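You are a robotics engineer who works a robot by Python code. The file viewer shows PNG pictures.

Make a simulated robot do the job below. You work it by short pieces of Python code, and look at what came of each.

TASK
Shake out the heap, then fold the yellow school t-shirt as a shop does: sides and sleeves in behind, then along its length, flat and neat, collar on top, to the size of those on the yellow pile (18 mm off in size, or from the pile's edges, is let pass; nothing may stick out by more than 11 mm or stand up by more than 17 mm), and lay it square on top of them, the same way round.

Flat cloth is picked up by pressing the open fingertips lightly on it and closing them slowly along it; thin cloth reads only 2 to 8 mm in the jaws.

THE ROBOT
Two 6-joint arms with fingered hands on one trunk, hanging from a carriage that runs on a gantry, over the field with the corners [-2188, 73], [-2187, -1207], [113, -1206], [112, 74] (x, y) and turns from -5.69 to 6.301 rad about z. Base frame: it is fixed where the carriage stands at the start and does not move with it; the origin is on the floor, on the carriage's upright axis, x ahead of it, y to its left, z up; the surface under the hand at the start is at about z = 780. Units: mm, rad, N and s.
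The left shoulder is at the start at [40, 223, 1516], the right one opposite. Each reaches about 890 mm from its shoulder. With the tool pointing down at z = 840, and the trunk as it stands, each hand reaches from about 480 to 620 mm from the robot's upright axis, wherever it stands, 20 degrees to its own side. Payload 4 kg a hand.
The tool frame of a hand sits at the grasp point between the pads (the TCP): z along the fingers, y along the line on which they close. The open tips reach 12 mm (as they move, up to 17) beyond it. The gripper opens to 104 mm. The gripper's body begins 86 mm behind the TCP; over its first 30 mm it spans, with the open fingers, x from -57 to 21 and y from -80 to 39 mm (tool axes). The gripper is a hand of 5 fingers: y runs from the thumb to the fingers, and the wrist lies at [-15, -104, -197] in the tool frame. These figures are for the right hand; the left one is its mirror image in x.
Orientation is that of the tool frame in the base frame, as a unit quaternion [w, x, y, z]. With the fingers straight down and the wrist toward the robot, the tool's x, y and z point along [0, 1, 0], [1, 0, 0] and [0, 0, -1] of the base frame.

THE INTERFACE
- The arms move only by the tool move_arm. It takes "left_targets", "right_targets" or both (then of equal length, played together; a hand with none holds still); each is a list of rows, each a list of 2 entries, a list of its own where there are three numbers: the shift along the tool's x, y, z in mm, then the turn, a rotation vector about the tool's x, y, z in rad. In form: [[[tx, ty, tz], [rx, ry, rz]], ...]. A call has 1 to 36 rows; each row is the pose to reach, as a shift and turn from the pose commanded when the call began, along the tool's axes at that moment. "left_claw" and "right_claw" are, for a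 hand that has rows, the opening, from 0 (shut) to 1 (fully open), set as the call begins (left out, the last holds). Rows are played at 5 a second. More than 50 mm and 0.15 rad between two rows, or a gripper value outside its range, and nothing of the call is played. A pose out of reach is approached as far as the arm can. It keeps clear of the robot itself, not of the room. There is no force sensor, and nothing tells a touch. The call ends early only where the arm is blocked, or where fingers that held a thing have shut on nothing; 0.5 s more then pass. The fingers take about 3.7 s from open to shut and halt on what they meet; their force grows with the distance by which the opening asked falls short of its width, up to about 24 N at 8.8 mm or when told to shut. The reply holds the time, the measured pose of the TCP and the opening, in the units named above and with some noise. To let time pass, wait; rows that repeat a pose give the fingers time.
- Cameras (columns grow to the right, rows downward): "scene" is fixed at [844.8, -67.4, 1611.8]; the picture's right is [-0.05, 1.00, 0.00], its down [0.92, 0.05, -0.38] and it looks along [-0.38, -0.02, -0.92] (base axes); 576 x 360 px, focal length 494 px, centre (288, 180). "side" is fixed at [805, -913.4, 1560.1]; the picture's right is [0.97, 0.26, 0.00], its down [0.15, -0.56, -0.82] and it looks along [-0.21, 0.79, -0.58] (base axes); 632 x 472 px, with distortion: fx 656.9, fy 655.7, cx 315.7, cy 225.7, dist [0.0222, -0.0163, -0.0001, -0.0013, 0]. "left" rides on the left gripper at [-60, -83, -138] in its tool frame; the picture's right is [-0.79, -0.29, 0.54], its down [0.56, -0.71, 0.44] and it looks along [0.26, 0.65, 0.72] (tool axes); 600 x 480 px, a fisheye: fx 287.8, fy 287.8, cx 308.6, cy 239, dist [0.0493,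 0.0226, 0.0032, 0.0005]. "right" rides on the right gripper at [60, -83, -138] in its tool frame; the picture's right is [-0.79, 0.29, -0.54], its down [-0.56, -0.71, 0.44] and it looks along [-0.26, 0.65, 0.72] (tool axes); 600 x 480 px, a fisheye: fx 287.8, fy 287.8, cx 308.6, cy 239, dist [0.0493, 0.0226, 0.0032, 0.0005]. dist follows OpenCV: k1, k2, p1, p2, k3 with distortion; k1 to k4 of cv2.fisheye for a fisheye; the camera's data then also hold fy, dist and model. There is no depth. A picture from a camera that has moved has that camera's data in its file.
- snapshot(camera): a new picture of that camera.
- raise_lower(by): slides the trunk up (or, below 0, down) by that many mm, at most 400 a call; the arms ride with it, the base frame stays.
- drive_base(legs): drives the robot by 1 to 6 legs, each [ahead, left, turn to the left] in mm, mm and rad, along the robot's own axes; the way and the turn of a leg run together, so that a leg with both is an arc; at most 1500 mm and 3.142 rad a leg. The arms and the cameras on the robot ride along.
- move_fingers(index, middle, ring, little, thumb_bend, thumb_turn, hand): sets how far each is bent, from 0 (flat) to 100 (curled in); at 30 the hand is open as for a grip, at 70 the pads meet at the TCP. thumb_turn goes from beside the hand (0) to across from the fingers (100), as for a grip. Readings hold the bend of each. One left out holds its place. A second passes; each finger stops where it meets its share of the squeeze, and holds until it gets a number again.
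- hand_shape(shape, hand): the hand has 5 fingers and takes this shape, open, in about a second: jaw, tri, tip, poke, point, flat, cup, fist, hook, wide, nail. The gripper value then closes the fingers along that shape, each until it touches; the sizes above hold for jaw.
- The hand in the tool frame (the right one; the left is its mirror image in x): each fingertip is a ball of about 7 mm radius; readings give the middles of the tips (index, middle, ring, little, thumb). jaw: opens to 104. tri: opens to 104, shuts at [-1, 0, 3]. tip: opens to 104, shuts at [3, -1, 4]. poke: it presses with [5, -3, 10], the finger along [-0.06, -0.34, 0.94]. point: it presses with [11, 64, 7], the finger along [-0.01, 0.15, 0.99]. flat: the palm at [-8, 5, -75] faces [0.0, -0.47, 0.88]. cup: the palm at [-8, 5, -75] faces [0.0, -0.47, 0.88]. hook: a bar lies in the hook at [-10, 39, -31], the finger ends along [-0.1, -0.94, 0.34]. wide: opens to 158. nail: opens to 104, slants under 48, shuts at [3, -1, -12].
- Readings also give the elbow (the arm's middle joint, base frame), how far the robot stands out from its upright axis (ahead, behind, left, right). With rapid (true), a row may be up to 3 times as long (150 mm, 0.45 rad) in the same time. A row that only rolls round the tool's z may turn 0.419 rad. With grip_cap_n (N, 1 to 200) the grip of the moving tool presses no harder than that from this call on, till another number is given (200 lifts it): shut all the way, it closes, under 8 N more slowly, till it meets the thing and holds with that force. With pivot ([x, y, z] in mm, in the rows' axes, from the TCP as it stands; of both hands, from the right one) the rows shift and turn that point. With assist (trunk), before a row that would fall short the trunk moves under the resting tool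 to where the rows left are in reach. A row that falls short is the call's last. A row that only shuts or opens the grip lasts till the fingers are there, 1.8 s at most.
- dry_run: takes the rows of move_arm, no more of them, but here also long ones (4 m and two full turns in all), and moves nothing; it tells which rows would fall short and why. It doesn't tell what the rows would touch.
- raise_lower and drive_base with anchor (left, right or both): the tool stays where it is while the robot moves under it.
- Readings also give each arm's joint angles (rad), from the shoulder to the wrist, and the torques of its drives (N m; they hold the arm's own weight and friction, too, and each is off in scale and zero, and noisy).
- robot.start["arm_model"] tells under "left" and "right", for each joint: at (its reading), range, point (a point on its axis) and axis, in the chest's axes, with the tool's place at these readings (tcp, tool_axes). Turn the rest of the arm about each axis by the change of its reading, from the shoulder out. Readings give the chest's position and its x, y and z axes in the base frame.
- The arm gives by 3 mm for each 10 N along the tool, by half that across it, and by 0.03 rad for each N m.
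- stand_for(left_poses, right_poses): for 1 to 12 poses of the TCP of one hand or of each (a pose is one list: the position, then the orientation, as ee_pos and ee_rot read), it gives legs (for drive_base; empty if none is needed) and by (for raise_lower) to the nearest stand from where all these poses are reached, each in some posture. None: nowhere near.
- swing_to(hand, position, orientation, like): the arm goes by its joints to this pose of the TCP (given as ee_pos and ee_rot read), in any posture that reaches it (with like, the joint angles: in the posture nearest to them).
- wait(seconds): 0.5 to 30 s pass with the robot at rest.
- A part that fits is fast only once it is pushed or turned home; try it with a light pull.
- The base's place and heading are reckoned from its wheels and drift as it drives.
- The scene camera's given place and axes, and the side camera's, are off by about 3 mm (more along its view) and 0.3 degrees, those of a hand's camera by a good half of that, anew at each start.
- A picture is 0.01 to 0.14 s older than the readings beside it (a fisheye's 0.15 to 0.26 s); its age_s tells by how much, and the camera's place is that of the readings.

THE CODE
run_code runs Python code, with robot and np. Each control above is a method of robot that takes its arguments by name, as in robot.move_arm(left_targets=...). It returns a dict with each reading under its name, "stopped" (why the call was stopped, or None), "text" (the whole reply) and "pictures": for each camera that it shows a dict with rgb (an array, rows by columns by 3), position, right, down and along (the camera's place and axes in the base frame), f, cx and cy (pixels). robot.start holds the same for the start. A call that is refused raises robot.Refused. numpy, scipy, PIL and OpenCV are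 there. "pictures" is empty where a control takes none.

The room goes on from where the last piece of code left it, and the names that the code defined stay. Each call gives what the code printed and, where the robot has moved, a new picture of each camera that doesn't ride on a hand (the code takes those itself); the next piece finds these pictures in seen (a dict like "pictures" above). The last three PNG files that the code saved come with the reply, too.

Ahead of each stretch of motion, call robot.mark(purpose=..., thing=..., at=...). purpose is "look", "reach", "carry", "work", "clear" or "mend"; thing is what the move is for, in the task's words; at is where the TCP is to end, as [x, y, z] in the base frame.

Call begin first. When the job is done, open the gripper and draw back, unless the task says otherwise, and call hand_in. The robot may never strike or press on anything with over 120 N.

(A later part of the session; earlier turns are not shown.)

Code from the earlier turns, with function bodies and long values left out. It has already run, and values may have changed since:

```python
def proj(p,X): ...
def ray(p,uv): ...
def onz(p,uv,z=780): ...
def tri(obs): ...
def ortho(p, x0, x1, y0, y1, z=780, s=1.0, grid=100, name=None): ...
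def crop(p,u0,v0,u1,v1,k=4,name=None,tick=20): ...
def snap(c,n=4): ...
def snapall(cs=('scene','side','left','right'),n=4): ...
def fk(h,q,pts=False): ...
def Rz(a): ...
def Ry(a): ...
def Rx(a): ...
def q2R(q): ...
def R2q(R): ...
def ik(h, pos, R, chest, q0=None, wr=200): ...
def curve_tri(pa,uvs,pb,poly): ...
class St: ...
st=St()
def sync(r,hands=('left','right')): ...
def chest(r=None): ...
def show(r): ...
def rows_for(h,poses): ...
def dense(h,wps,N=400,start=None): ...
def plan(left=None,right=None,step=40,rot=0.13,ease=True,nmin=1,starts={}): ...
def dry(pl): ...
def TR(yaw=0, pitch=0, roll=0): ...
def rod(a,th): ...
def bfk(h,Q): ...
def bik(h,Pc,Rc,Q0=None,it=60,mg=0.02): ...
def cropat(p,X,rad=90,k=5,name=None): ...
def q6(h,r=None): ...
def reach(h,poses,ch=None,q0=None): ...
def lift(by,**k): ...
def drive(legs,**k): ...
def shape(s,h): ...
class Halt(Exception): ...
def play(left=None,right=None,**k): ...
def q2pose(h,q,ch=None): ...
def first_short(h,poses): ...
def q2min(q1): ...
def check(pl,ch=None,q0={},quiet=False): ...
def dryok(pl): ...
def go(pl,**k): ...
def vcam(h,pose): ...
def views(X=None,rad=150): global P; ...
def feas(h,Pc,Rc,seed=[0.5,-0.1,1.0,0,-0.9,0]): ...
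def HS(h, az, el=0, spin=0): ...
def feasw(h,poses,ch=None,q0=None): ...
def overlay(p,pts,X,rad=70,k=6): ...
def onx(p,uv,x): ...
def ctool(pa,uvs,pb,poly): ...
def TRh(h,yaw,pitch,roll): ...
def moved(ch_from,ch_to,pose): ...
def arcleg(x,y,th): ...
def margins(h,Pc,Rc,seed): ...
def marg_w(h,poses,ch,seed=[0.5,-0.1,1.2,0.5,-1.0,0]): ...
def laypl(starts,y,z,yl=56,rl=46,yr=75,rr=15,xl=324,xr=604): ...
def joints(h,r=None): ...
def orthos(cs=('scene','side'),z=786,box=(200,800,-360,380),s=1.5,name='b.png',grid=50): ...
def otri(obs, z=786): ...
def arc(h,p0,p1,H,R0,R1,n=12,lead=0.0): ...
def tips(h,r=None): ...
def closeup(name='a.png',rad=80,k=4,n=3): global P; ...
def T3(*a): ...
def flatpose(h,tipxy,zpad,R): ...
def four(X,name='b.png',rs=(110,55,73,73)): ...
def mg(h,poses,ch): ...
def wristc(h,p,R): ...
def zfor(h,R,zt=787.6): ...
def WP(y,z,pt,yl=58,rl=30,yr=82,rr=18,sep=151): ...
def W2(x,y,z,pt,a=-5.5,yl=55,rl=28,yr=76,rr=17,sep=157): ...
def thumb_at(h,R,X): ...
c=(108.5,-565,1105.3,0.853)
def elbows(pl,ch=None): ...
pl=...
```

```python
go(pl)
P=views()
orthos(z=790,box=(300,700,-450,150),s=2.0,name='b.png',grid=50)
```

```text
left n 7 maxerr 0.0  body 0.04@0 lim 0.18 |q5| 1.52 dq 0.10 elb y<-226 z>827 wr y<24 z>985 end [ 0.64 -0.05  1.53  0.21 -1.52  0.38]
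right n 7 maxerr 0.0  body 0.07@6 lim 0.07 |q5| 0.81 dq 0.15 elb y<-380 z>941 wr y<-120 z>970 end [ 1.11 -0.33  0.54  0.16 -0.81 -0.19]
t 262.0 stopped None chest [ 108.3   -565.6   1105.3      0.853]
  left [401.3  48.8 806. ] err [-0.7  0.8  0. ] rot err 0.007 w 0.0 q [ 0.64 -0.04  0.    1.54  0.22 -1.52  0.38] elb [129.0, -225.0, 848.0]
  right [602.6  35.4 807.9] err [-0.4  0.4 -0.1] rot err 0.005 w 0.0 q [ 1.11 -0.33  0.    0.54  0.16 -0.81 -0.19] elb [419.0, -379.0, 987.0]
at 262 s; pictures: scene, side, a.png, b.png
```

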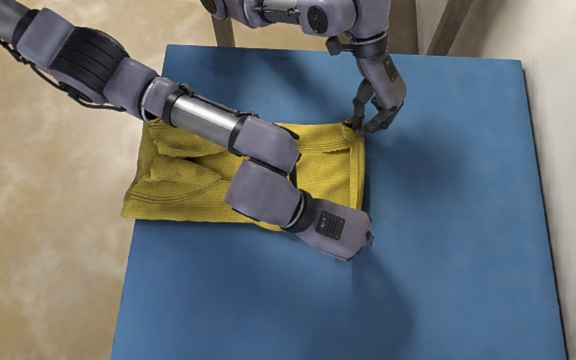

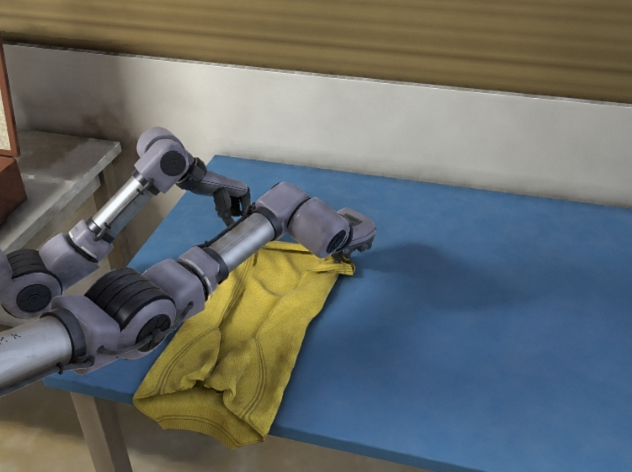

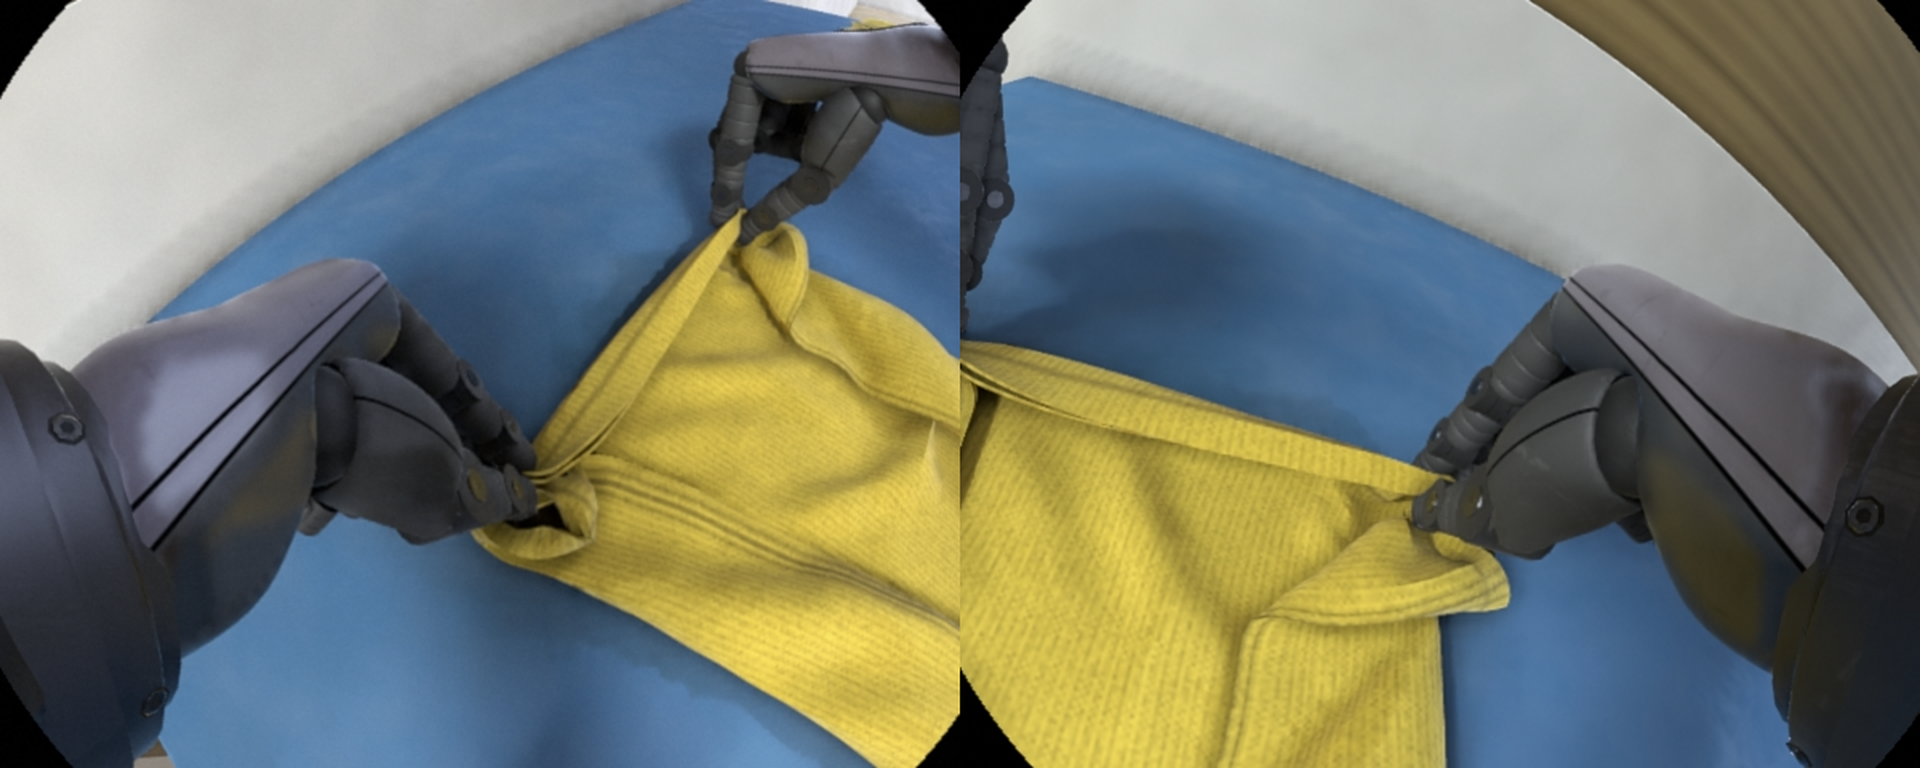

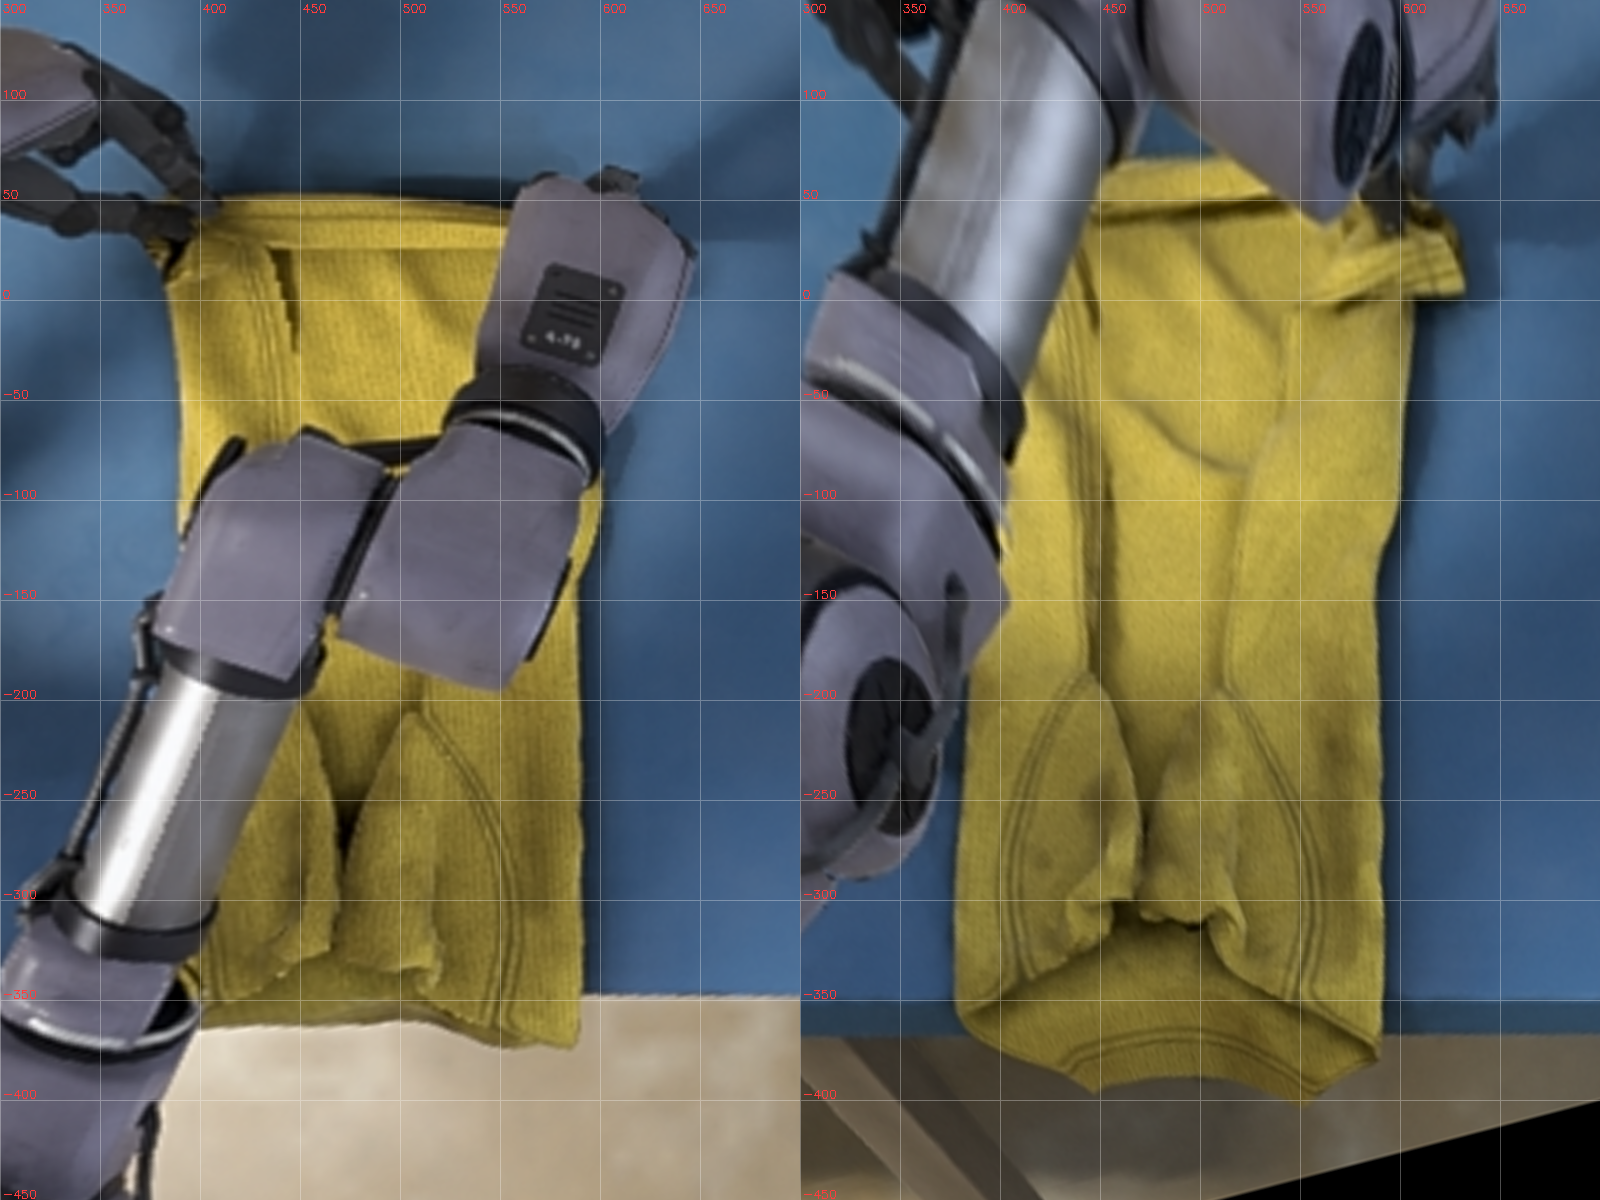

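```python
drive([arcleg(108.5,-544,0.853)])
P=views()
orthos(z=790,box=(300,700,-450,150),s=2.0,name='b.png',grid=50)
```

```text
t 263.3 stopped None chest [ 108.4   -543.4   1105.3      0.853]
  left [401.2  71.3 807.2] err [0. 0. 0.] rot err 0.000 w 0.0 q [ 0.64 -0.04  0.    1.54  0.22 -1.52  0.38] elb [129.0, -204.0, 848.0]
  right [602.6  58.  808.8] err [0. 0. 0.] rot err 0.000 w 0.0 q [ 1.11 -0.33  0.    0.55  0.16 -0.81 -0.19] elb [419.0, -358.0, 987.0]
at 263 s; pictures: scene, side, a.png, b.png
```

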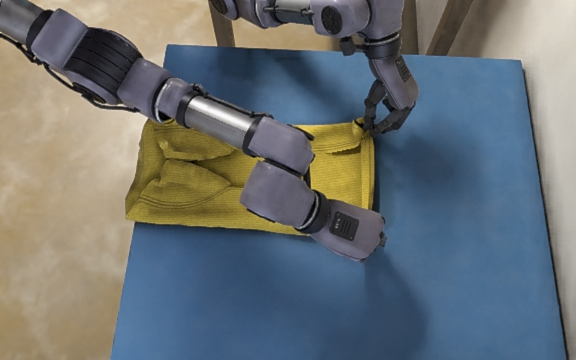

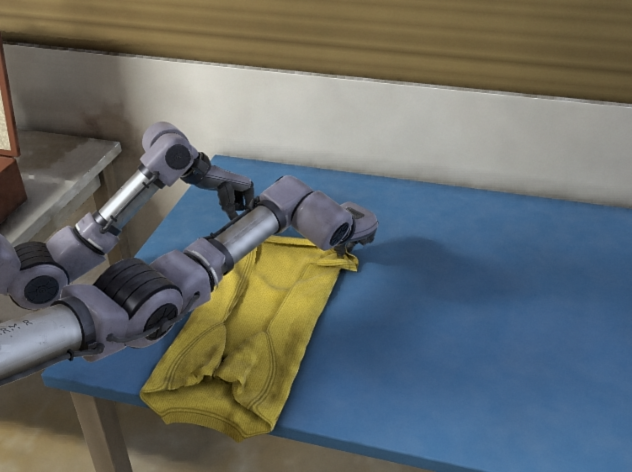

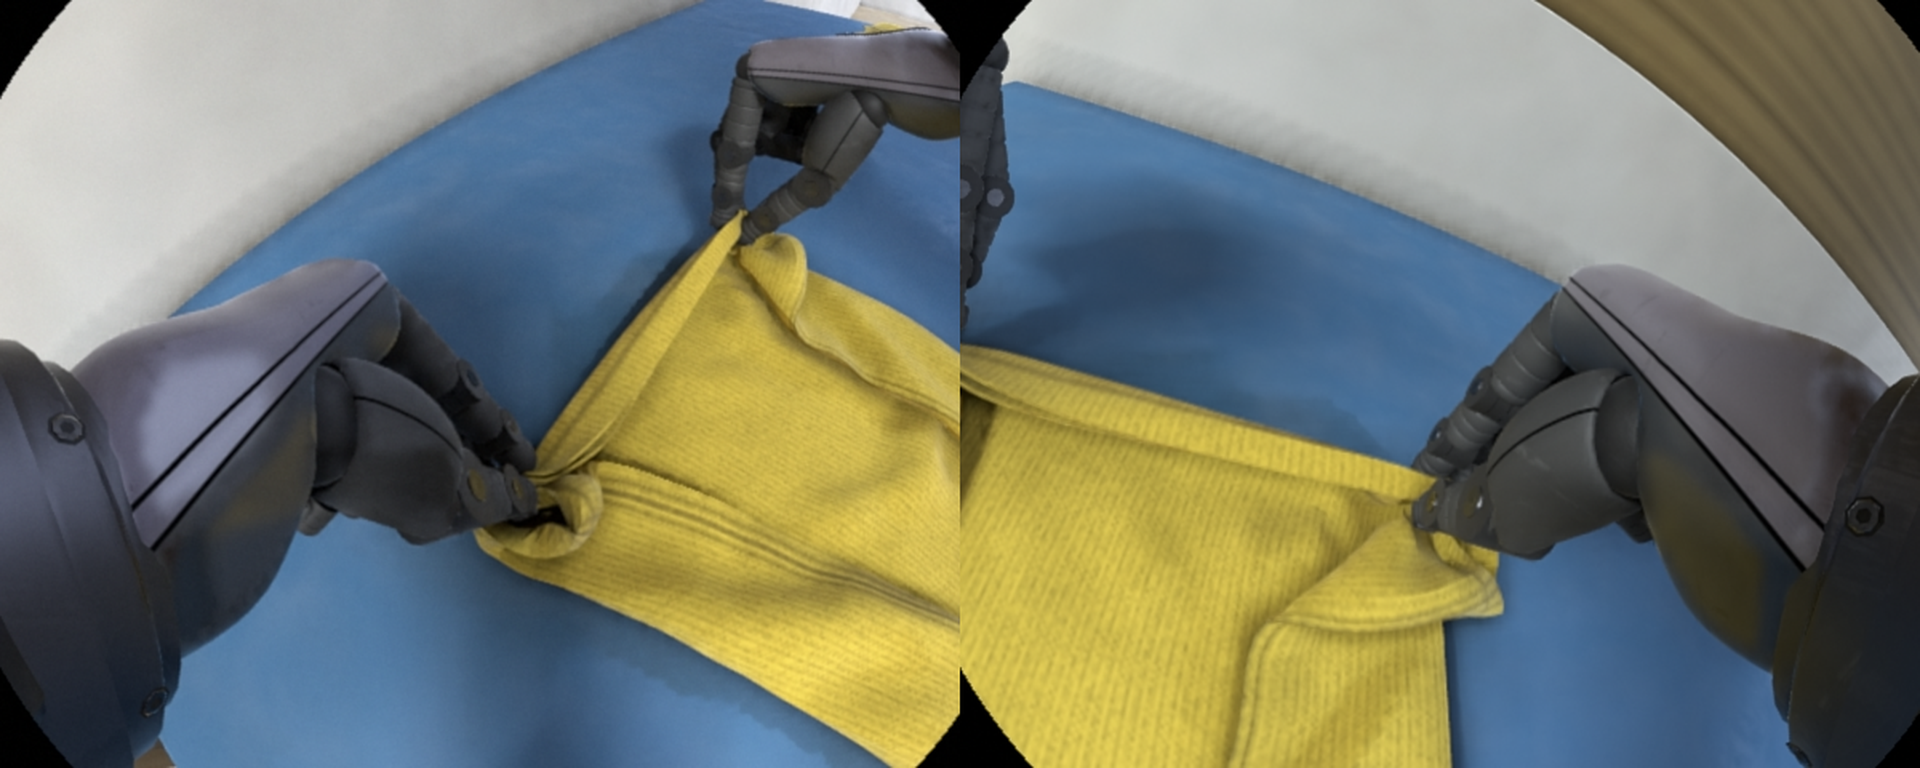

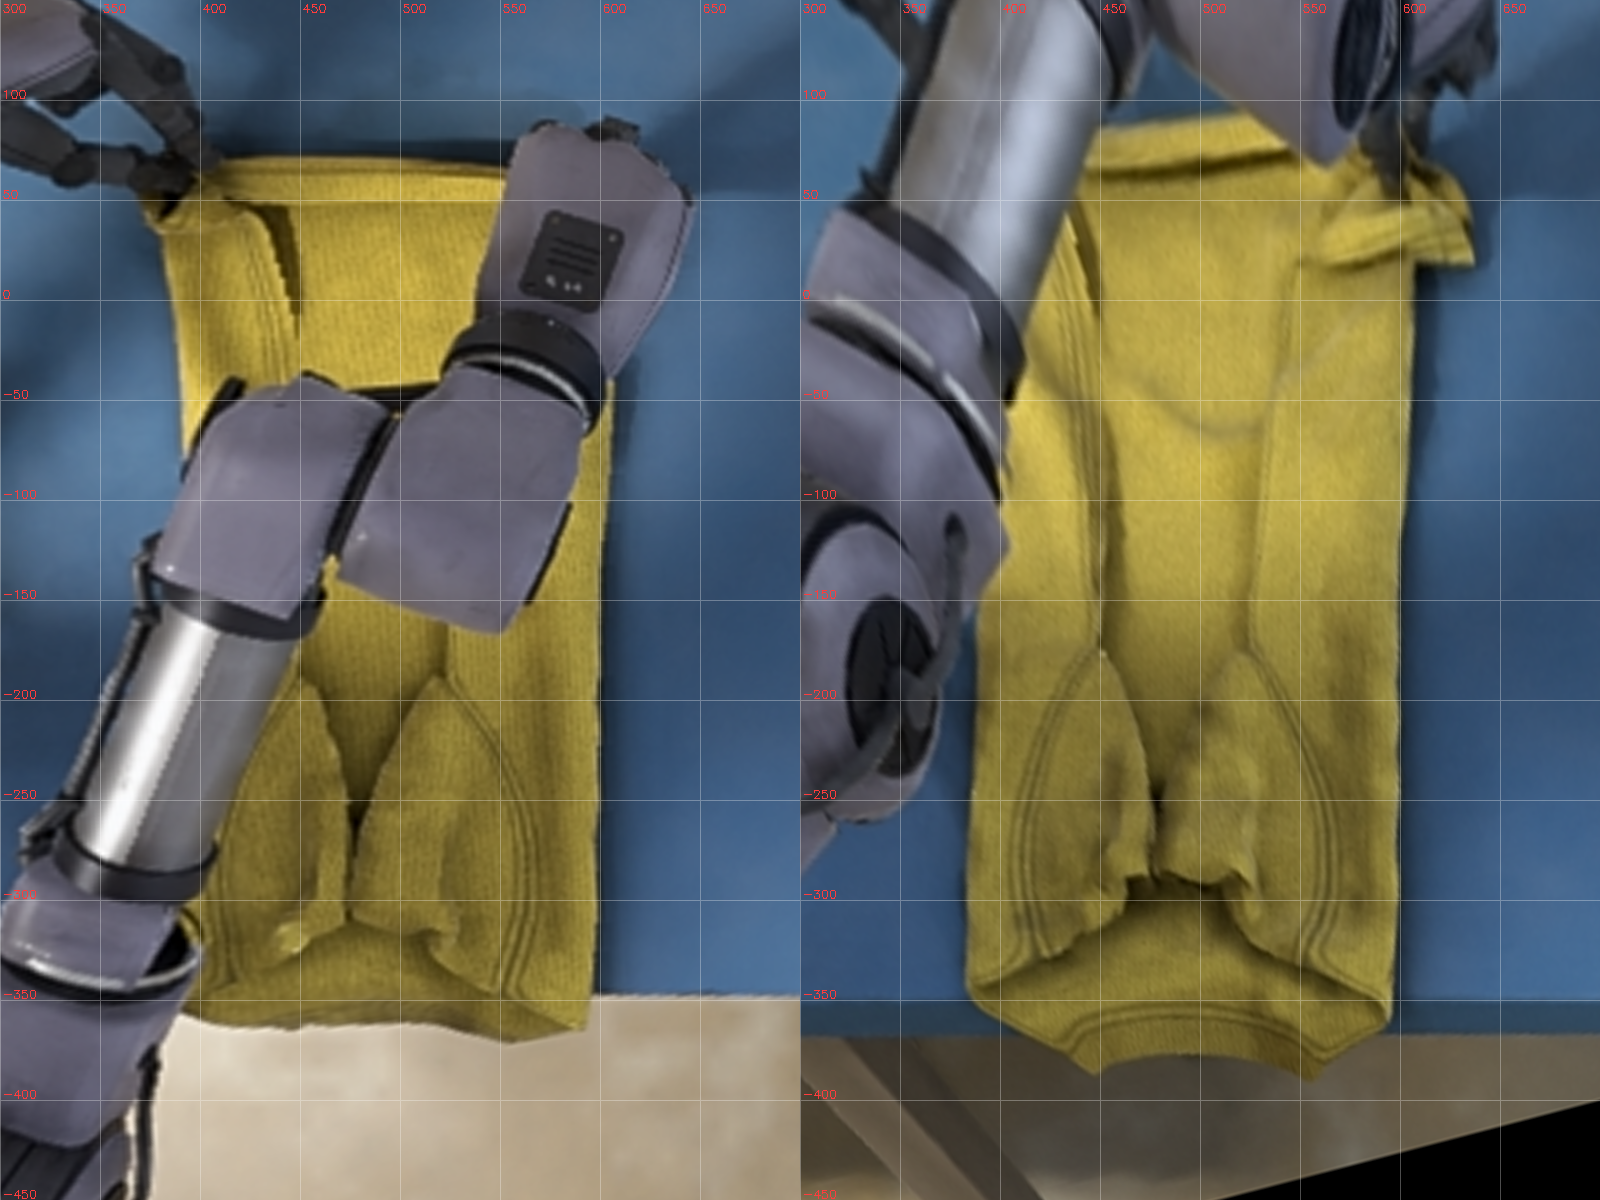

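```python
robot.mark(purpose='clear',thing='hem of the yellow t-shirt',at=[500,85,880])
pl=plan(left=[((404,84,808),TRh('left',57,2,25)),((406,98,815),TRh('left',57,10,25))],right=[((603,68,811),TRh('right',73,22,8)),((603,78,822),TRh('right',75,32,7))],step=8,rot=0.06,ease=False)
check(pl); print(dryok(pl))
pl2=plan(left=[((400,92,850),TRh('left',57,12,27)),((395,70,890),TRh('left',56,10,28))],right=[((605,74,850),TRh('right',76,28,10)),((608,50,890),TRh('right',76,16,14))],step=30,starts={h:pl[h][-1] for h in pl})
check(pl2,q0=st.qend)
```

```text
left n 6 maxerr 0.0  body 0.26@4 lim 0.36 |q5| 1.27 dq 0.04 elb y<-204 z>832 wr y<46 z>967 end [ 0.57 -0.02  1.59  0.22 -1.27  0.29]
right n 6 maxerr 0.0  body 0.06@2 lim 0.06 |q5| 0.62 dq 0.06 elb y<-360 z>939 wr y<-101 z>931 end [ 0.95 -0.33  0.77  0.34 -0.62 -0.46]
True
left n 4 maxerr 0.0  body 0.27@0 lim 0.38 |q5| 1.30 dq 0.09 elb y<-204 z>833 wr y<38 z>978 end [ 0.61 -0.02  1.79  0.27 -1.5   0.37]
right n 4 maxerr 0.0  body 0.08@0 lim 0.08 |q5| 0.68 dq 0.17 elb y<-361 z>948 wr y<-112 z>947 end [ 1.15 -0.28  0.74  0.34 -1.06 -0.25]
at 264 s; pictures: scene, side
```

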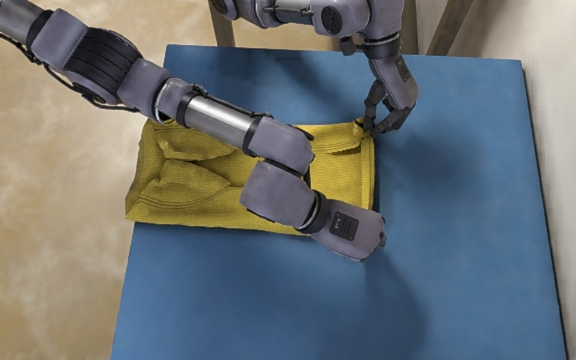

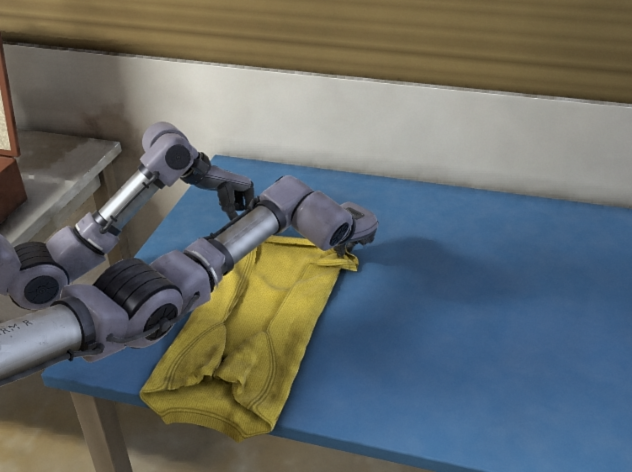

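```python
full={h:[st.cmd[h]]+pl[h]+pl2[h] for h in pl}
play(**full,lc=0.3,rc=0.3)
P=views()
orthos(z=790,box=(300,700,-450,150),s=2.0,name='b.png',grid=50)
```

```text
t 267.1 stopped None chest [ 108.1   -544.9   1105.2      0.853]
  left [394.1  68.1 889.5] err [-0.9 -1.9 -0.5] rot err 0.003 w 31.5 q [ 0.61 -0.02  0.    1.79  0.26 -1.5   0.36] elb [119.0, -205.0, 841.0]
  right [607.5  47.9 889.3] err [-0.5 -2.1 -0.7] rot err 0.004 w 31.9 q [ 1.14 -0.28  0.    0.75  0.34 -1.06 -0.25] elb [436.0, -362.0, 995.0]
at 267 s; pictures: scene, side, a.png, b.png
```

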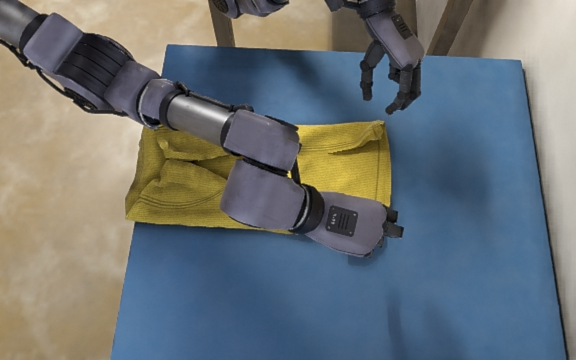

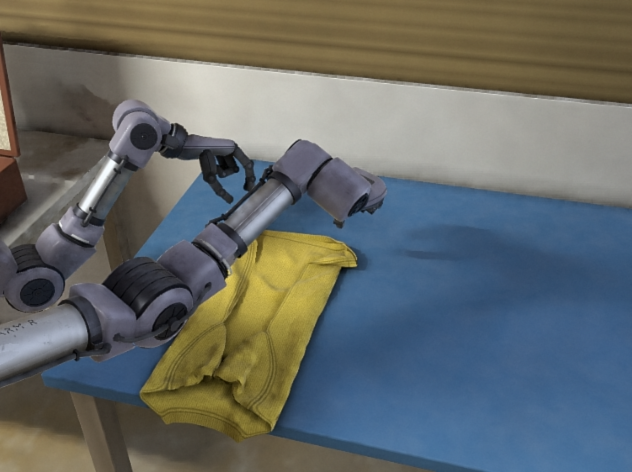

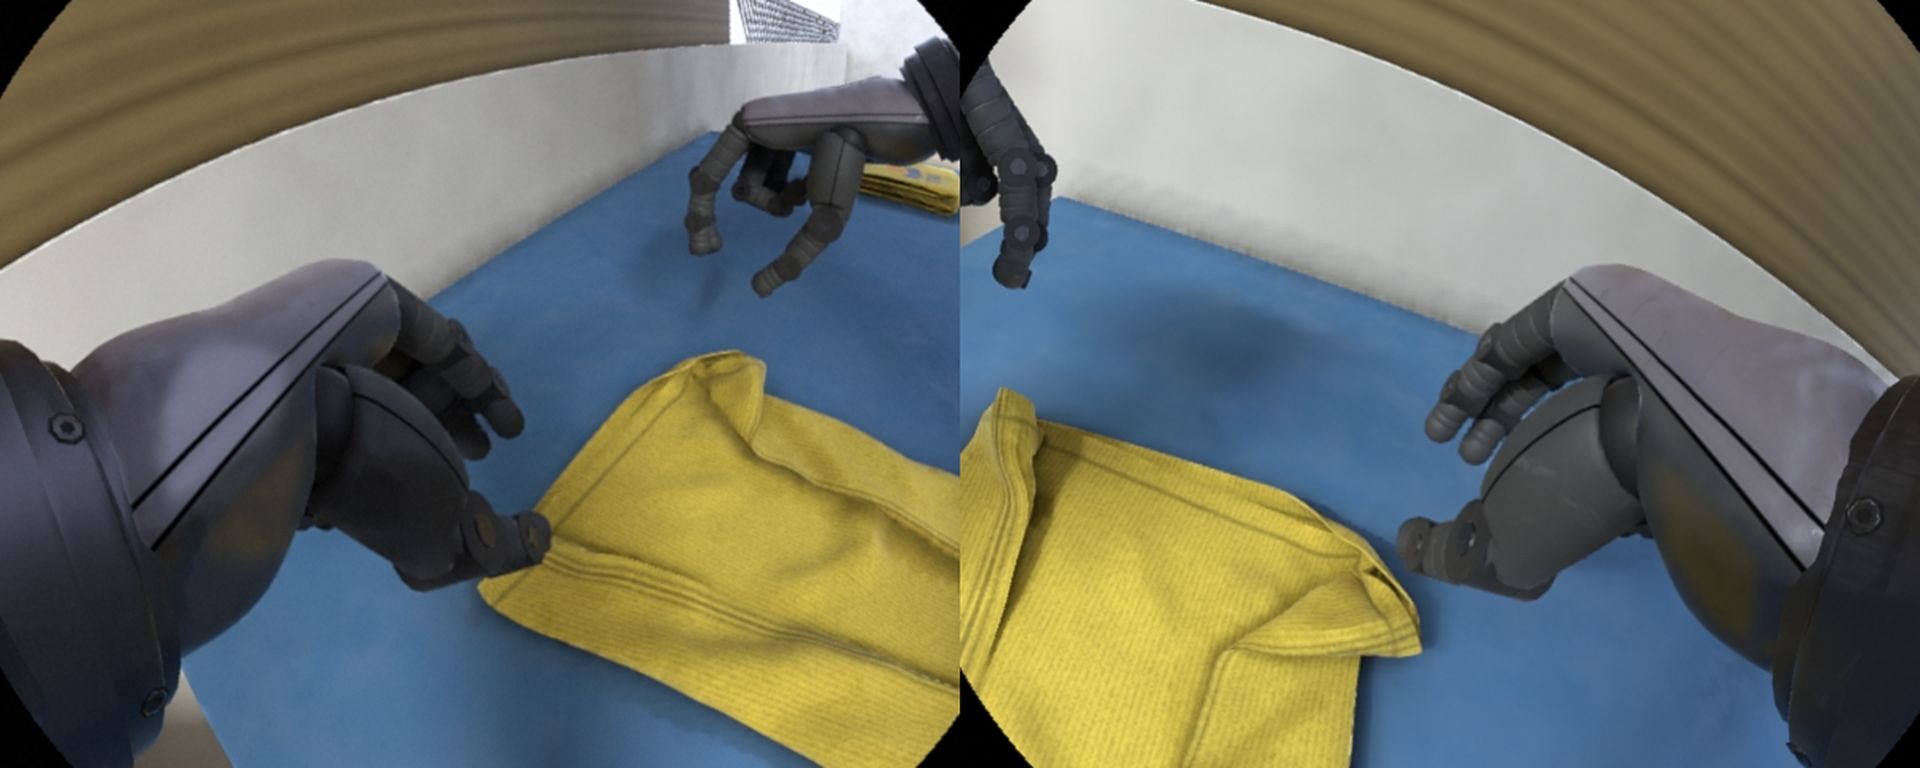

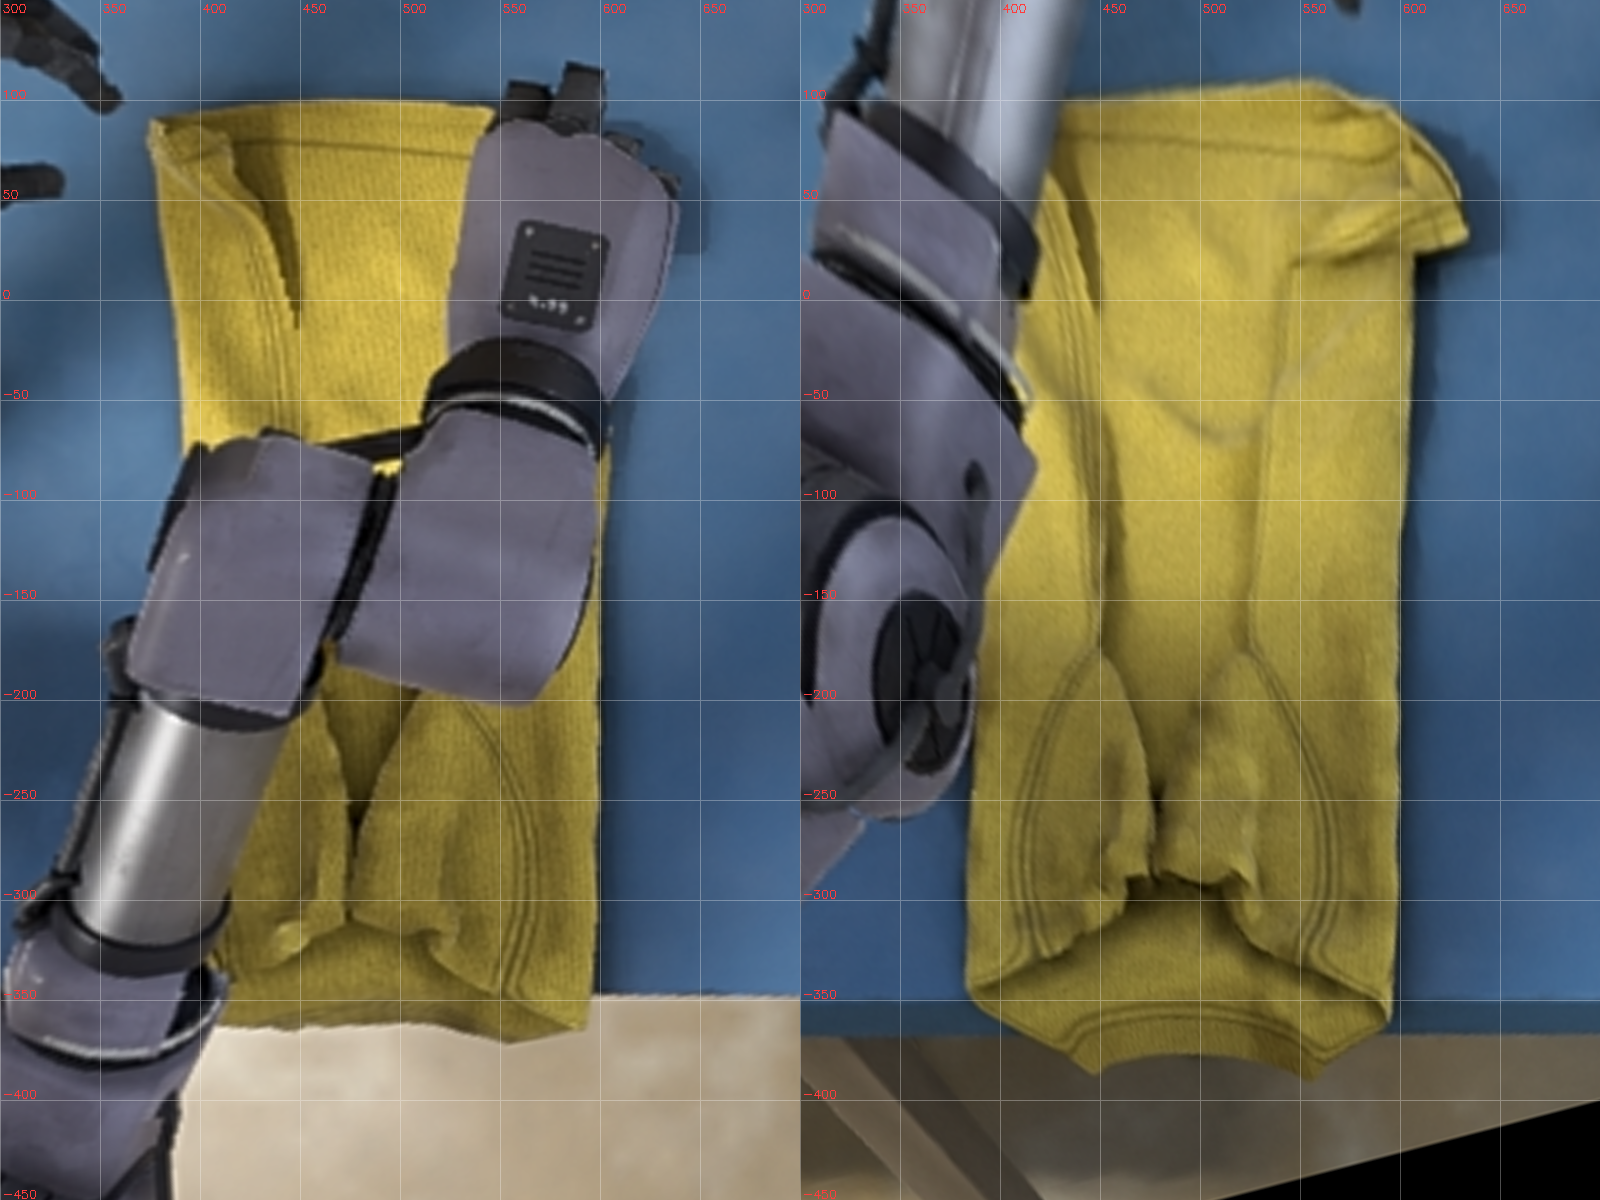

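```python
P=snapall(n=8); P34=P
four([400,80,805],'b.png',rs=(70,80,40,36))
four([610,55,795],'c.png',rs=(80,55,36,36))
```

```text
at 267 s; pictures: b.png, c.png
```

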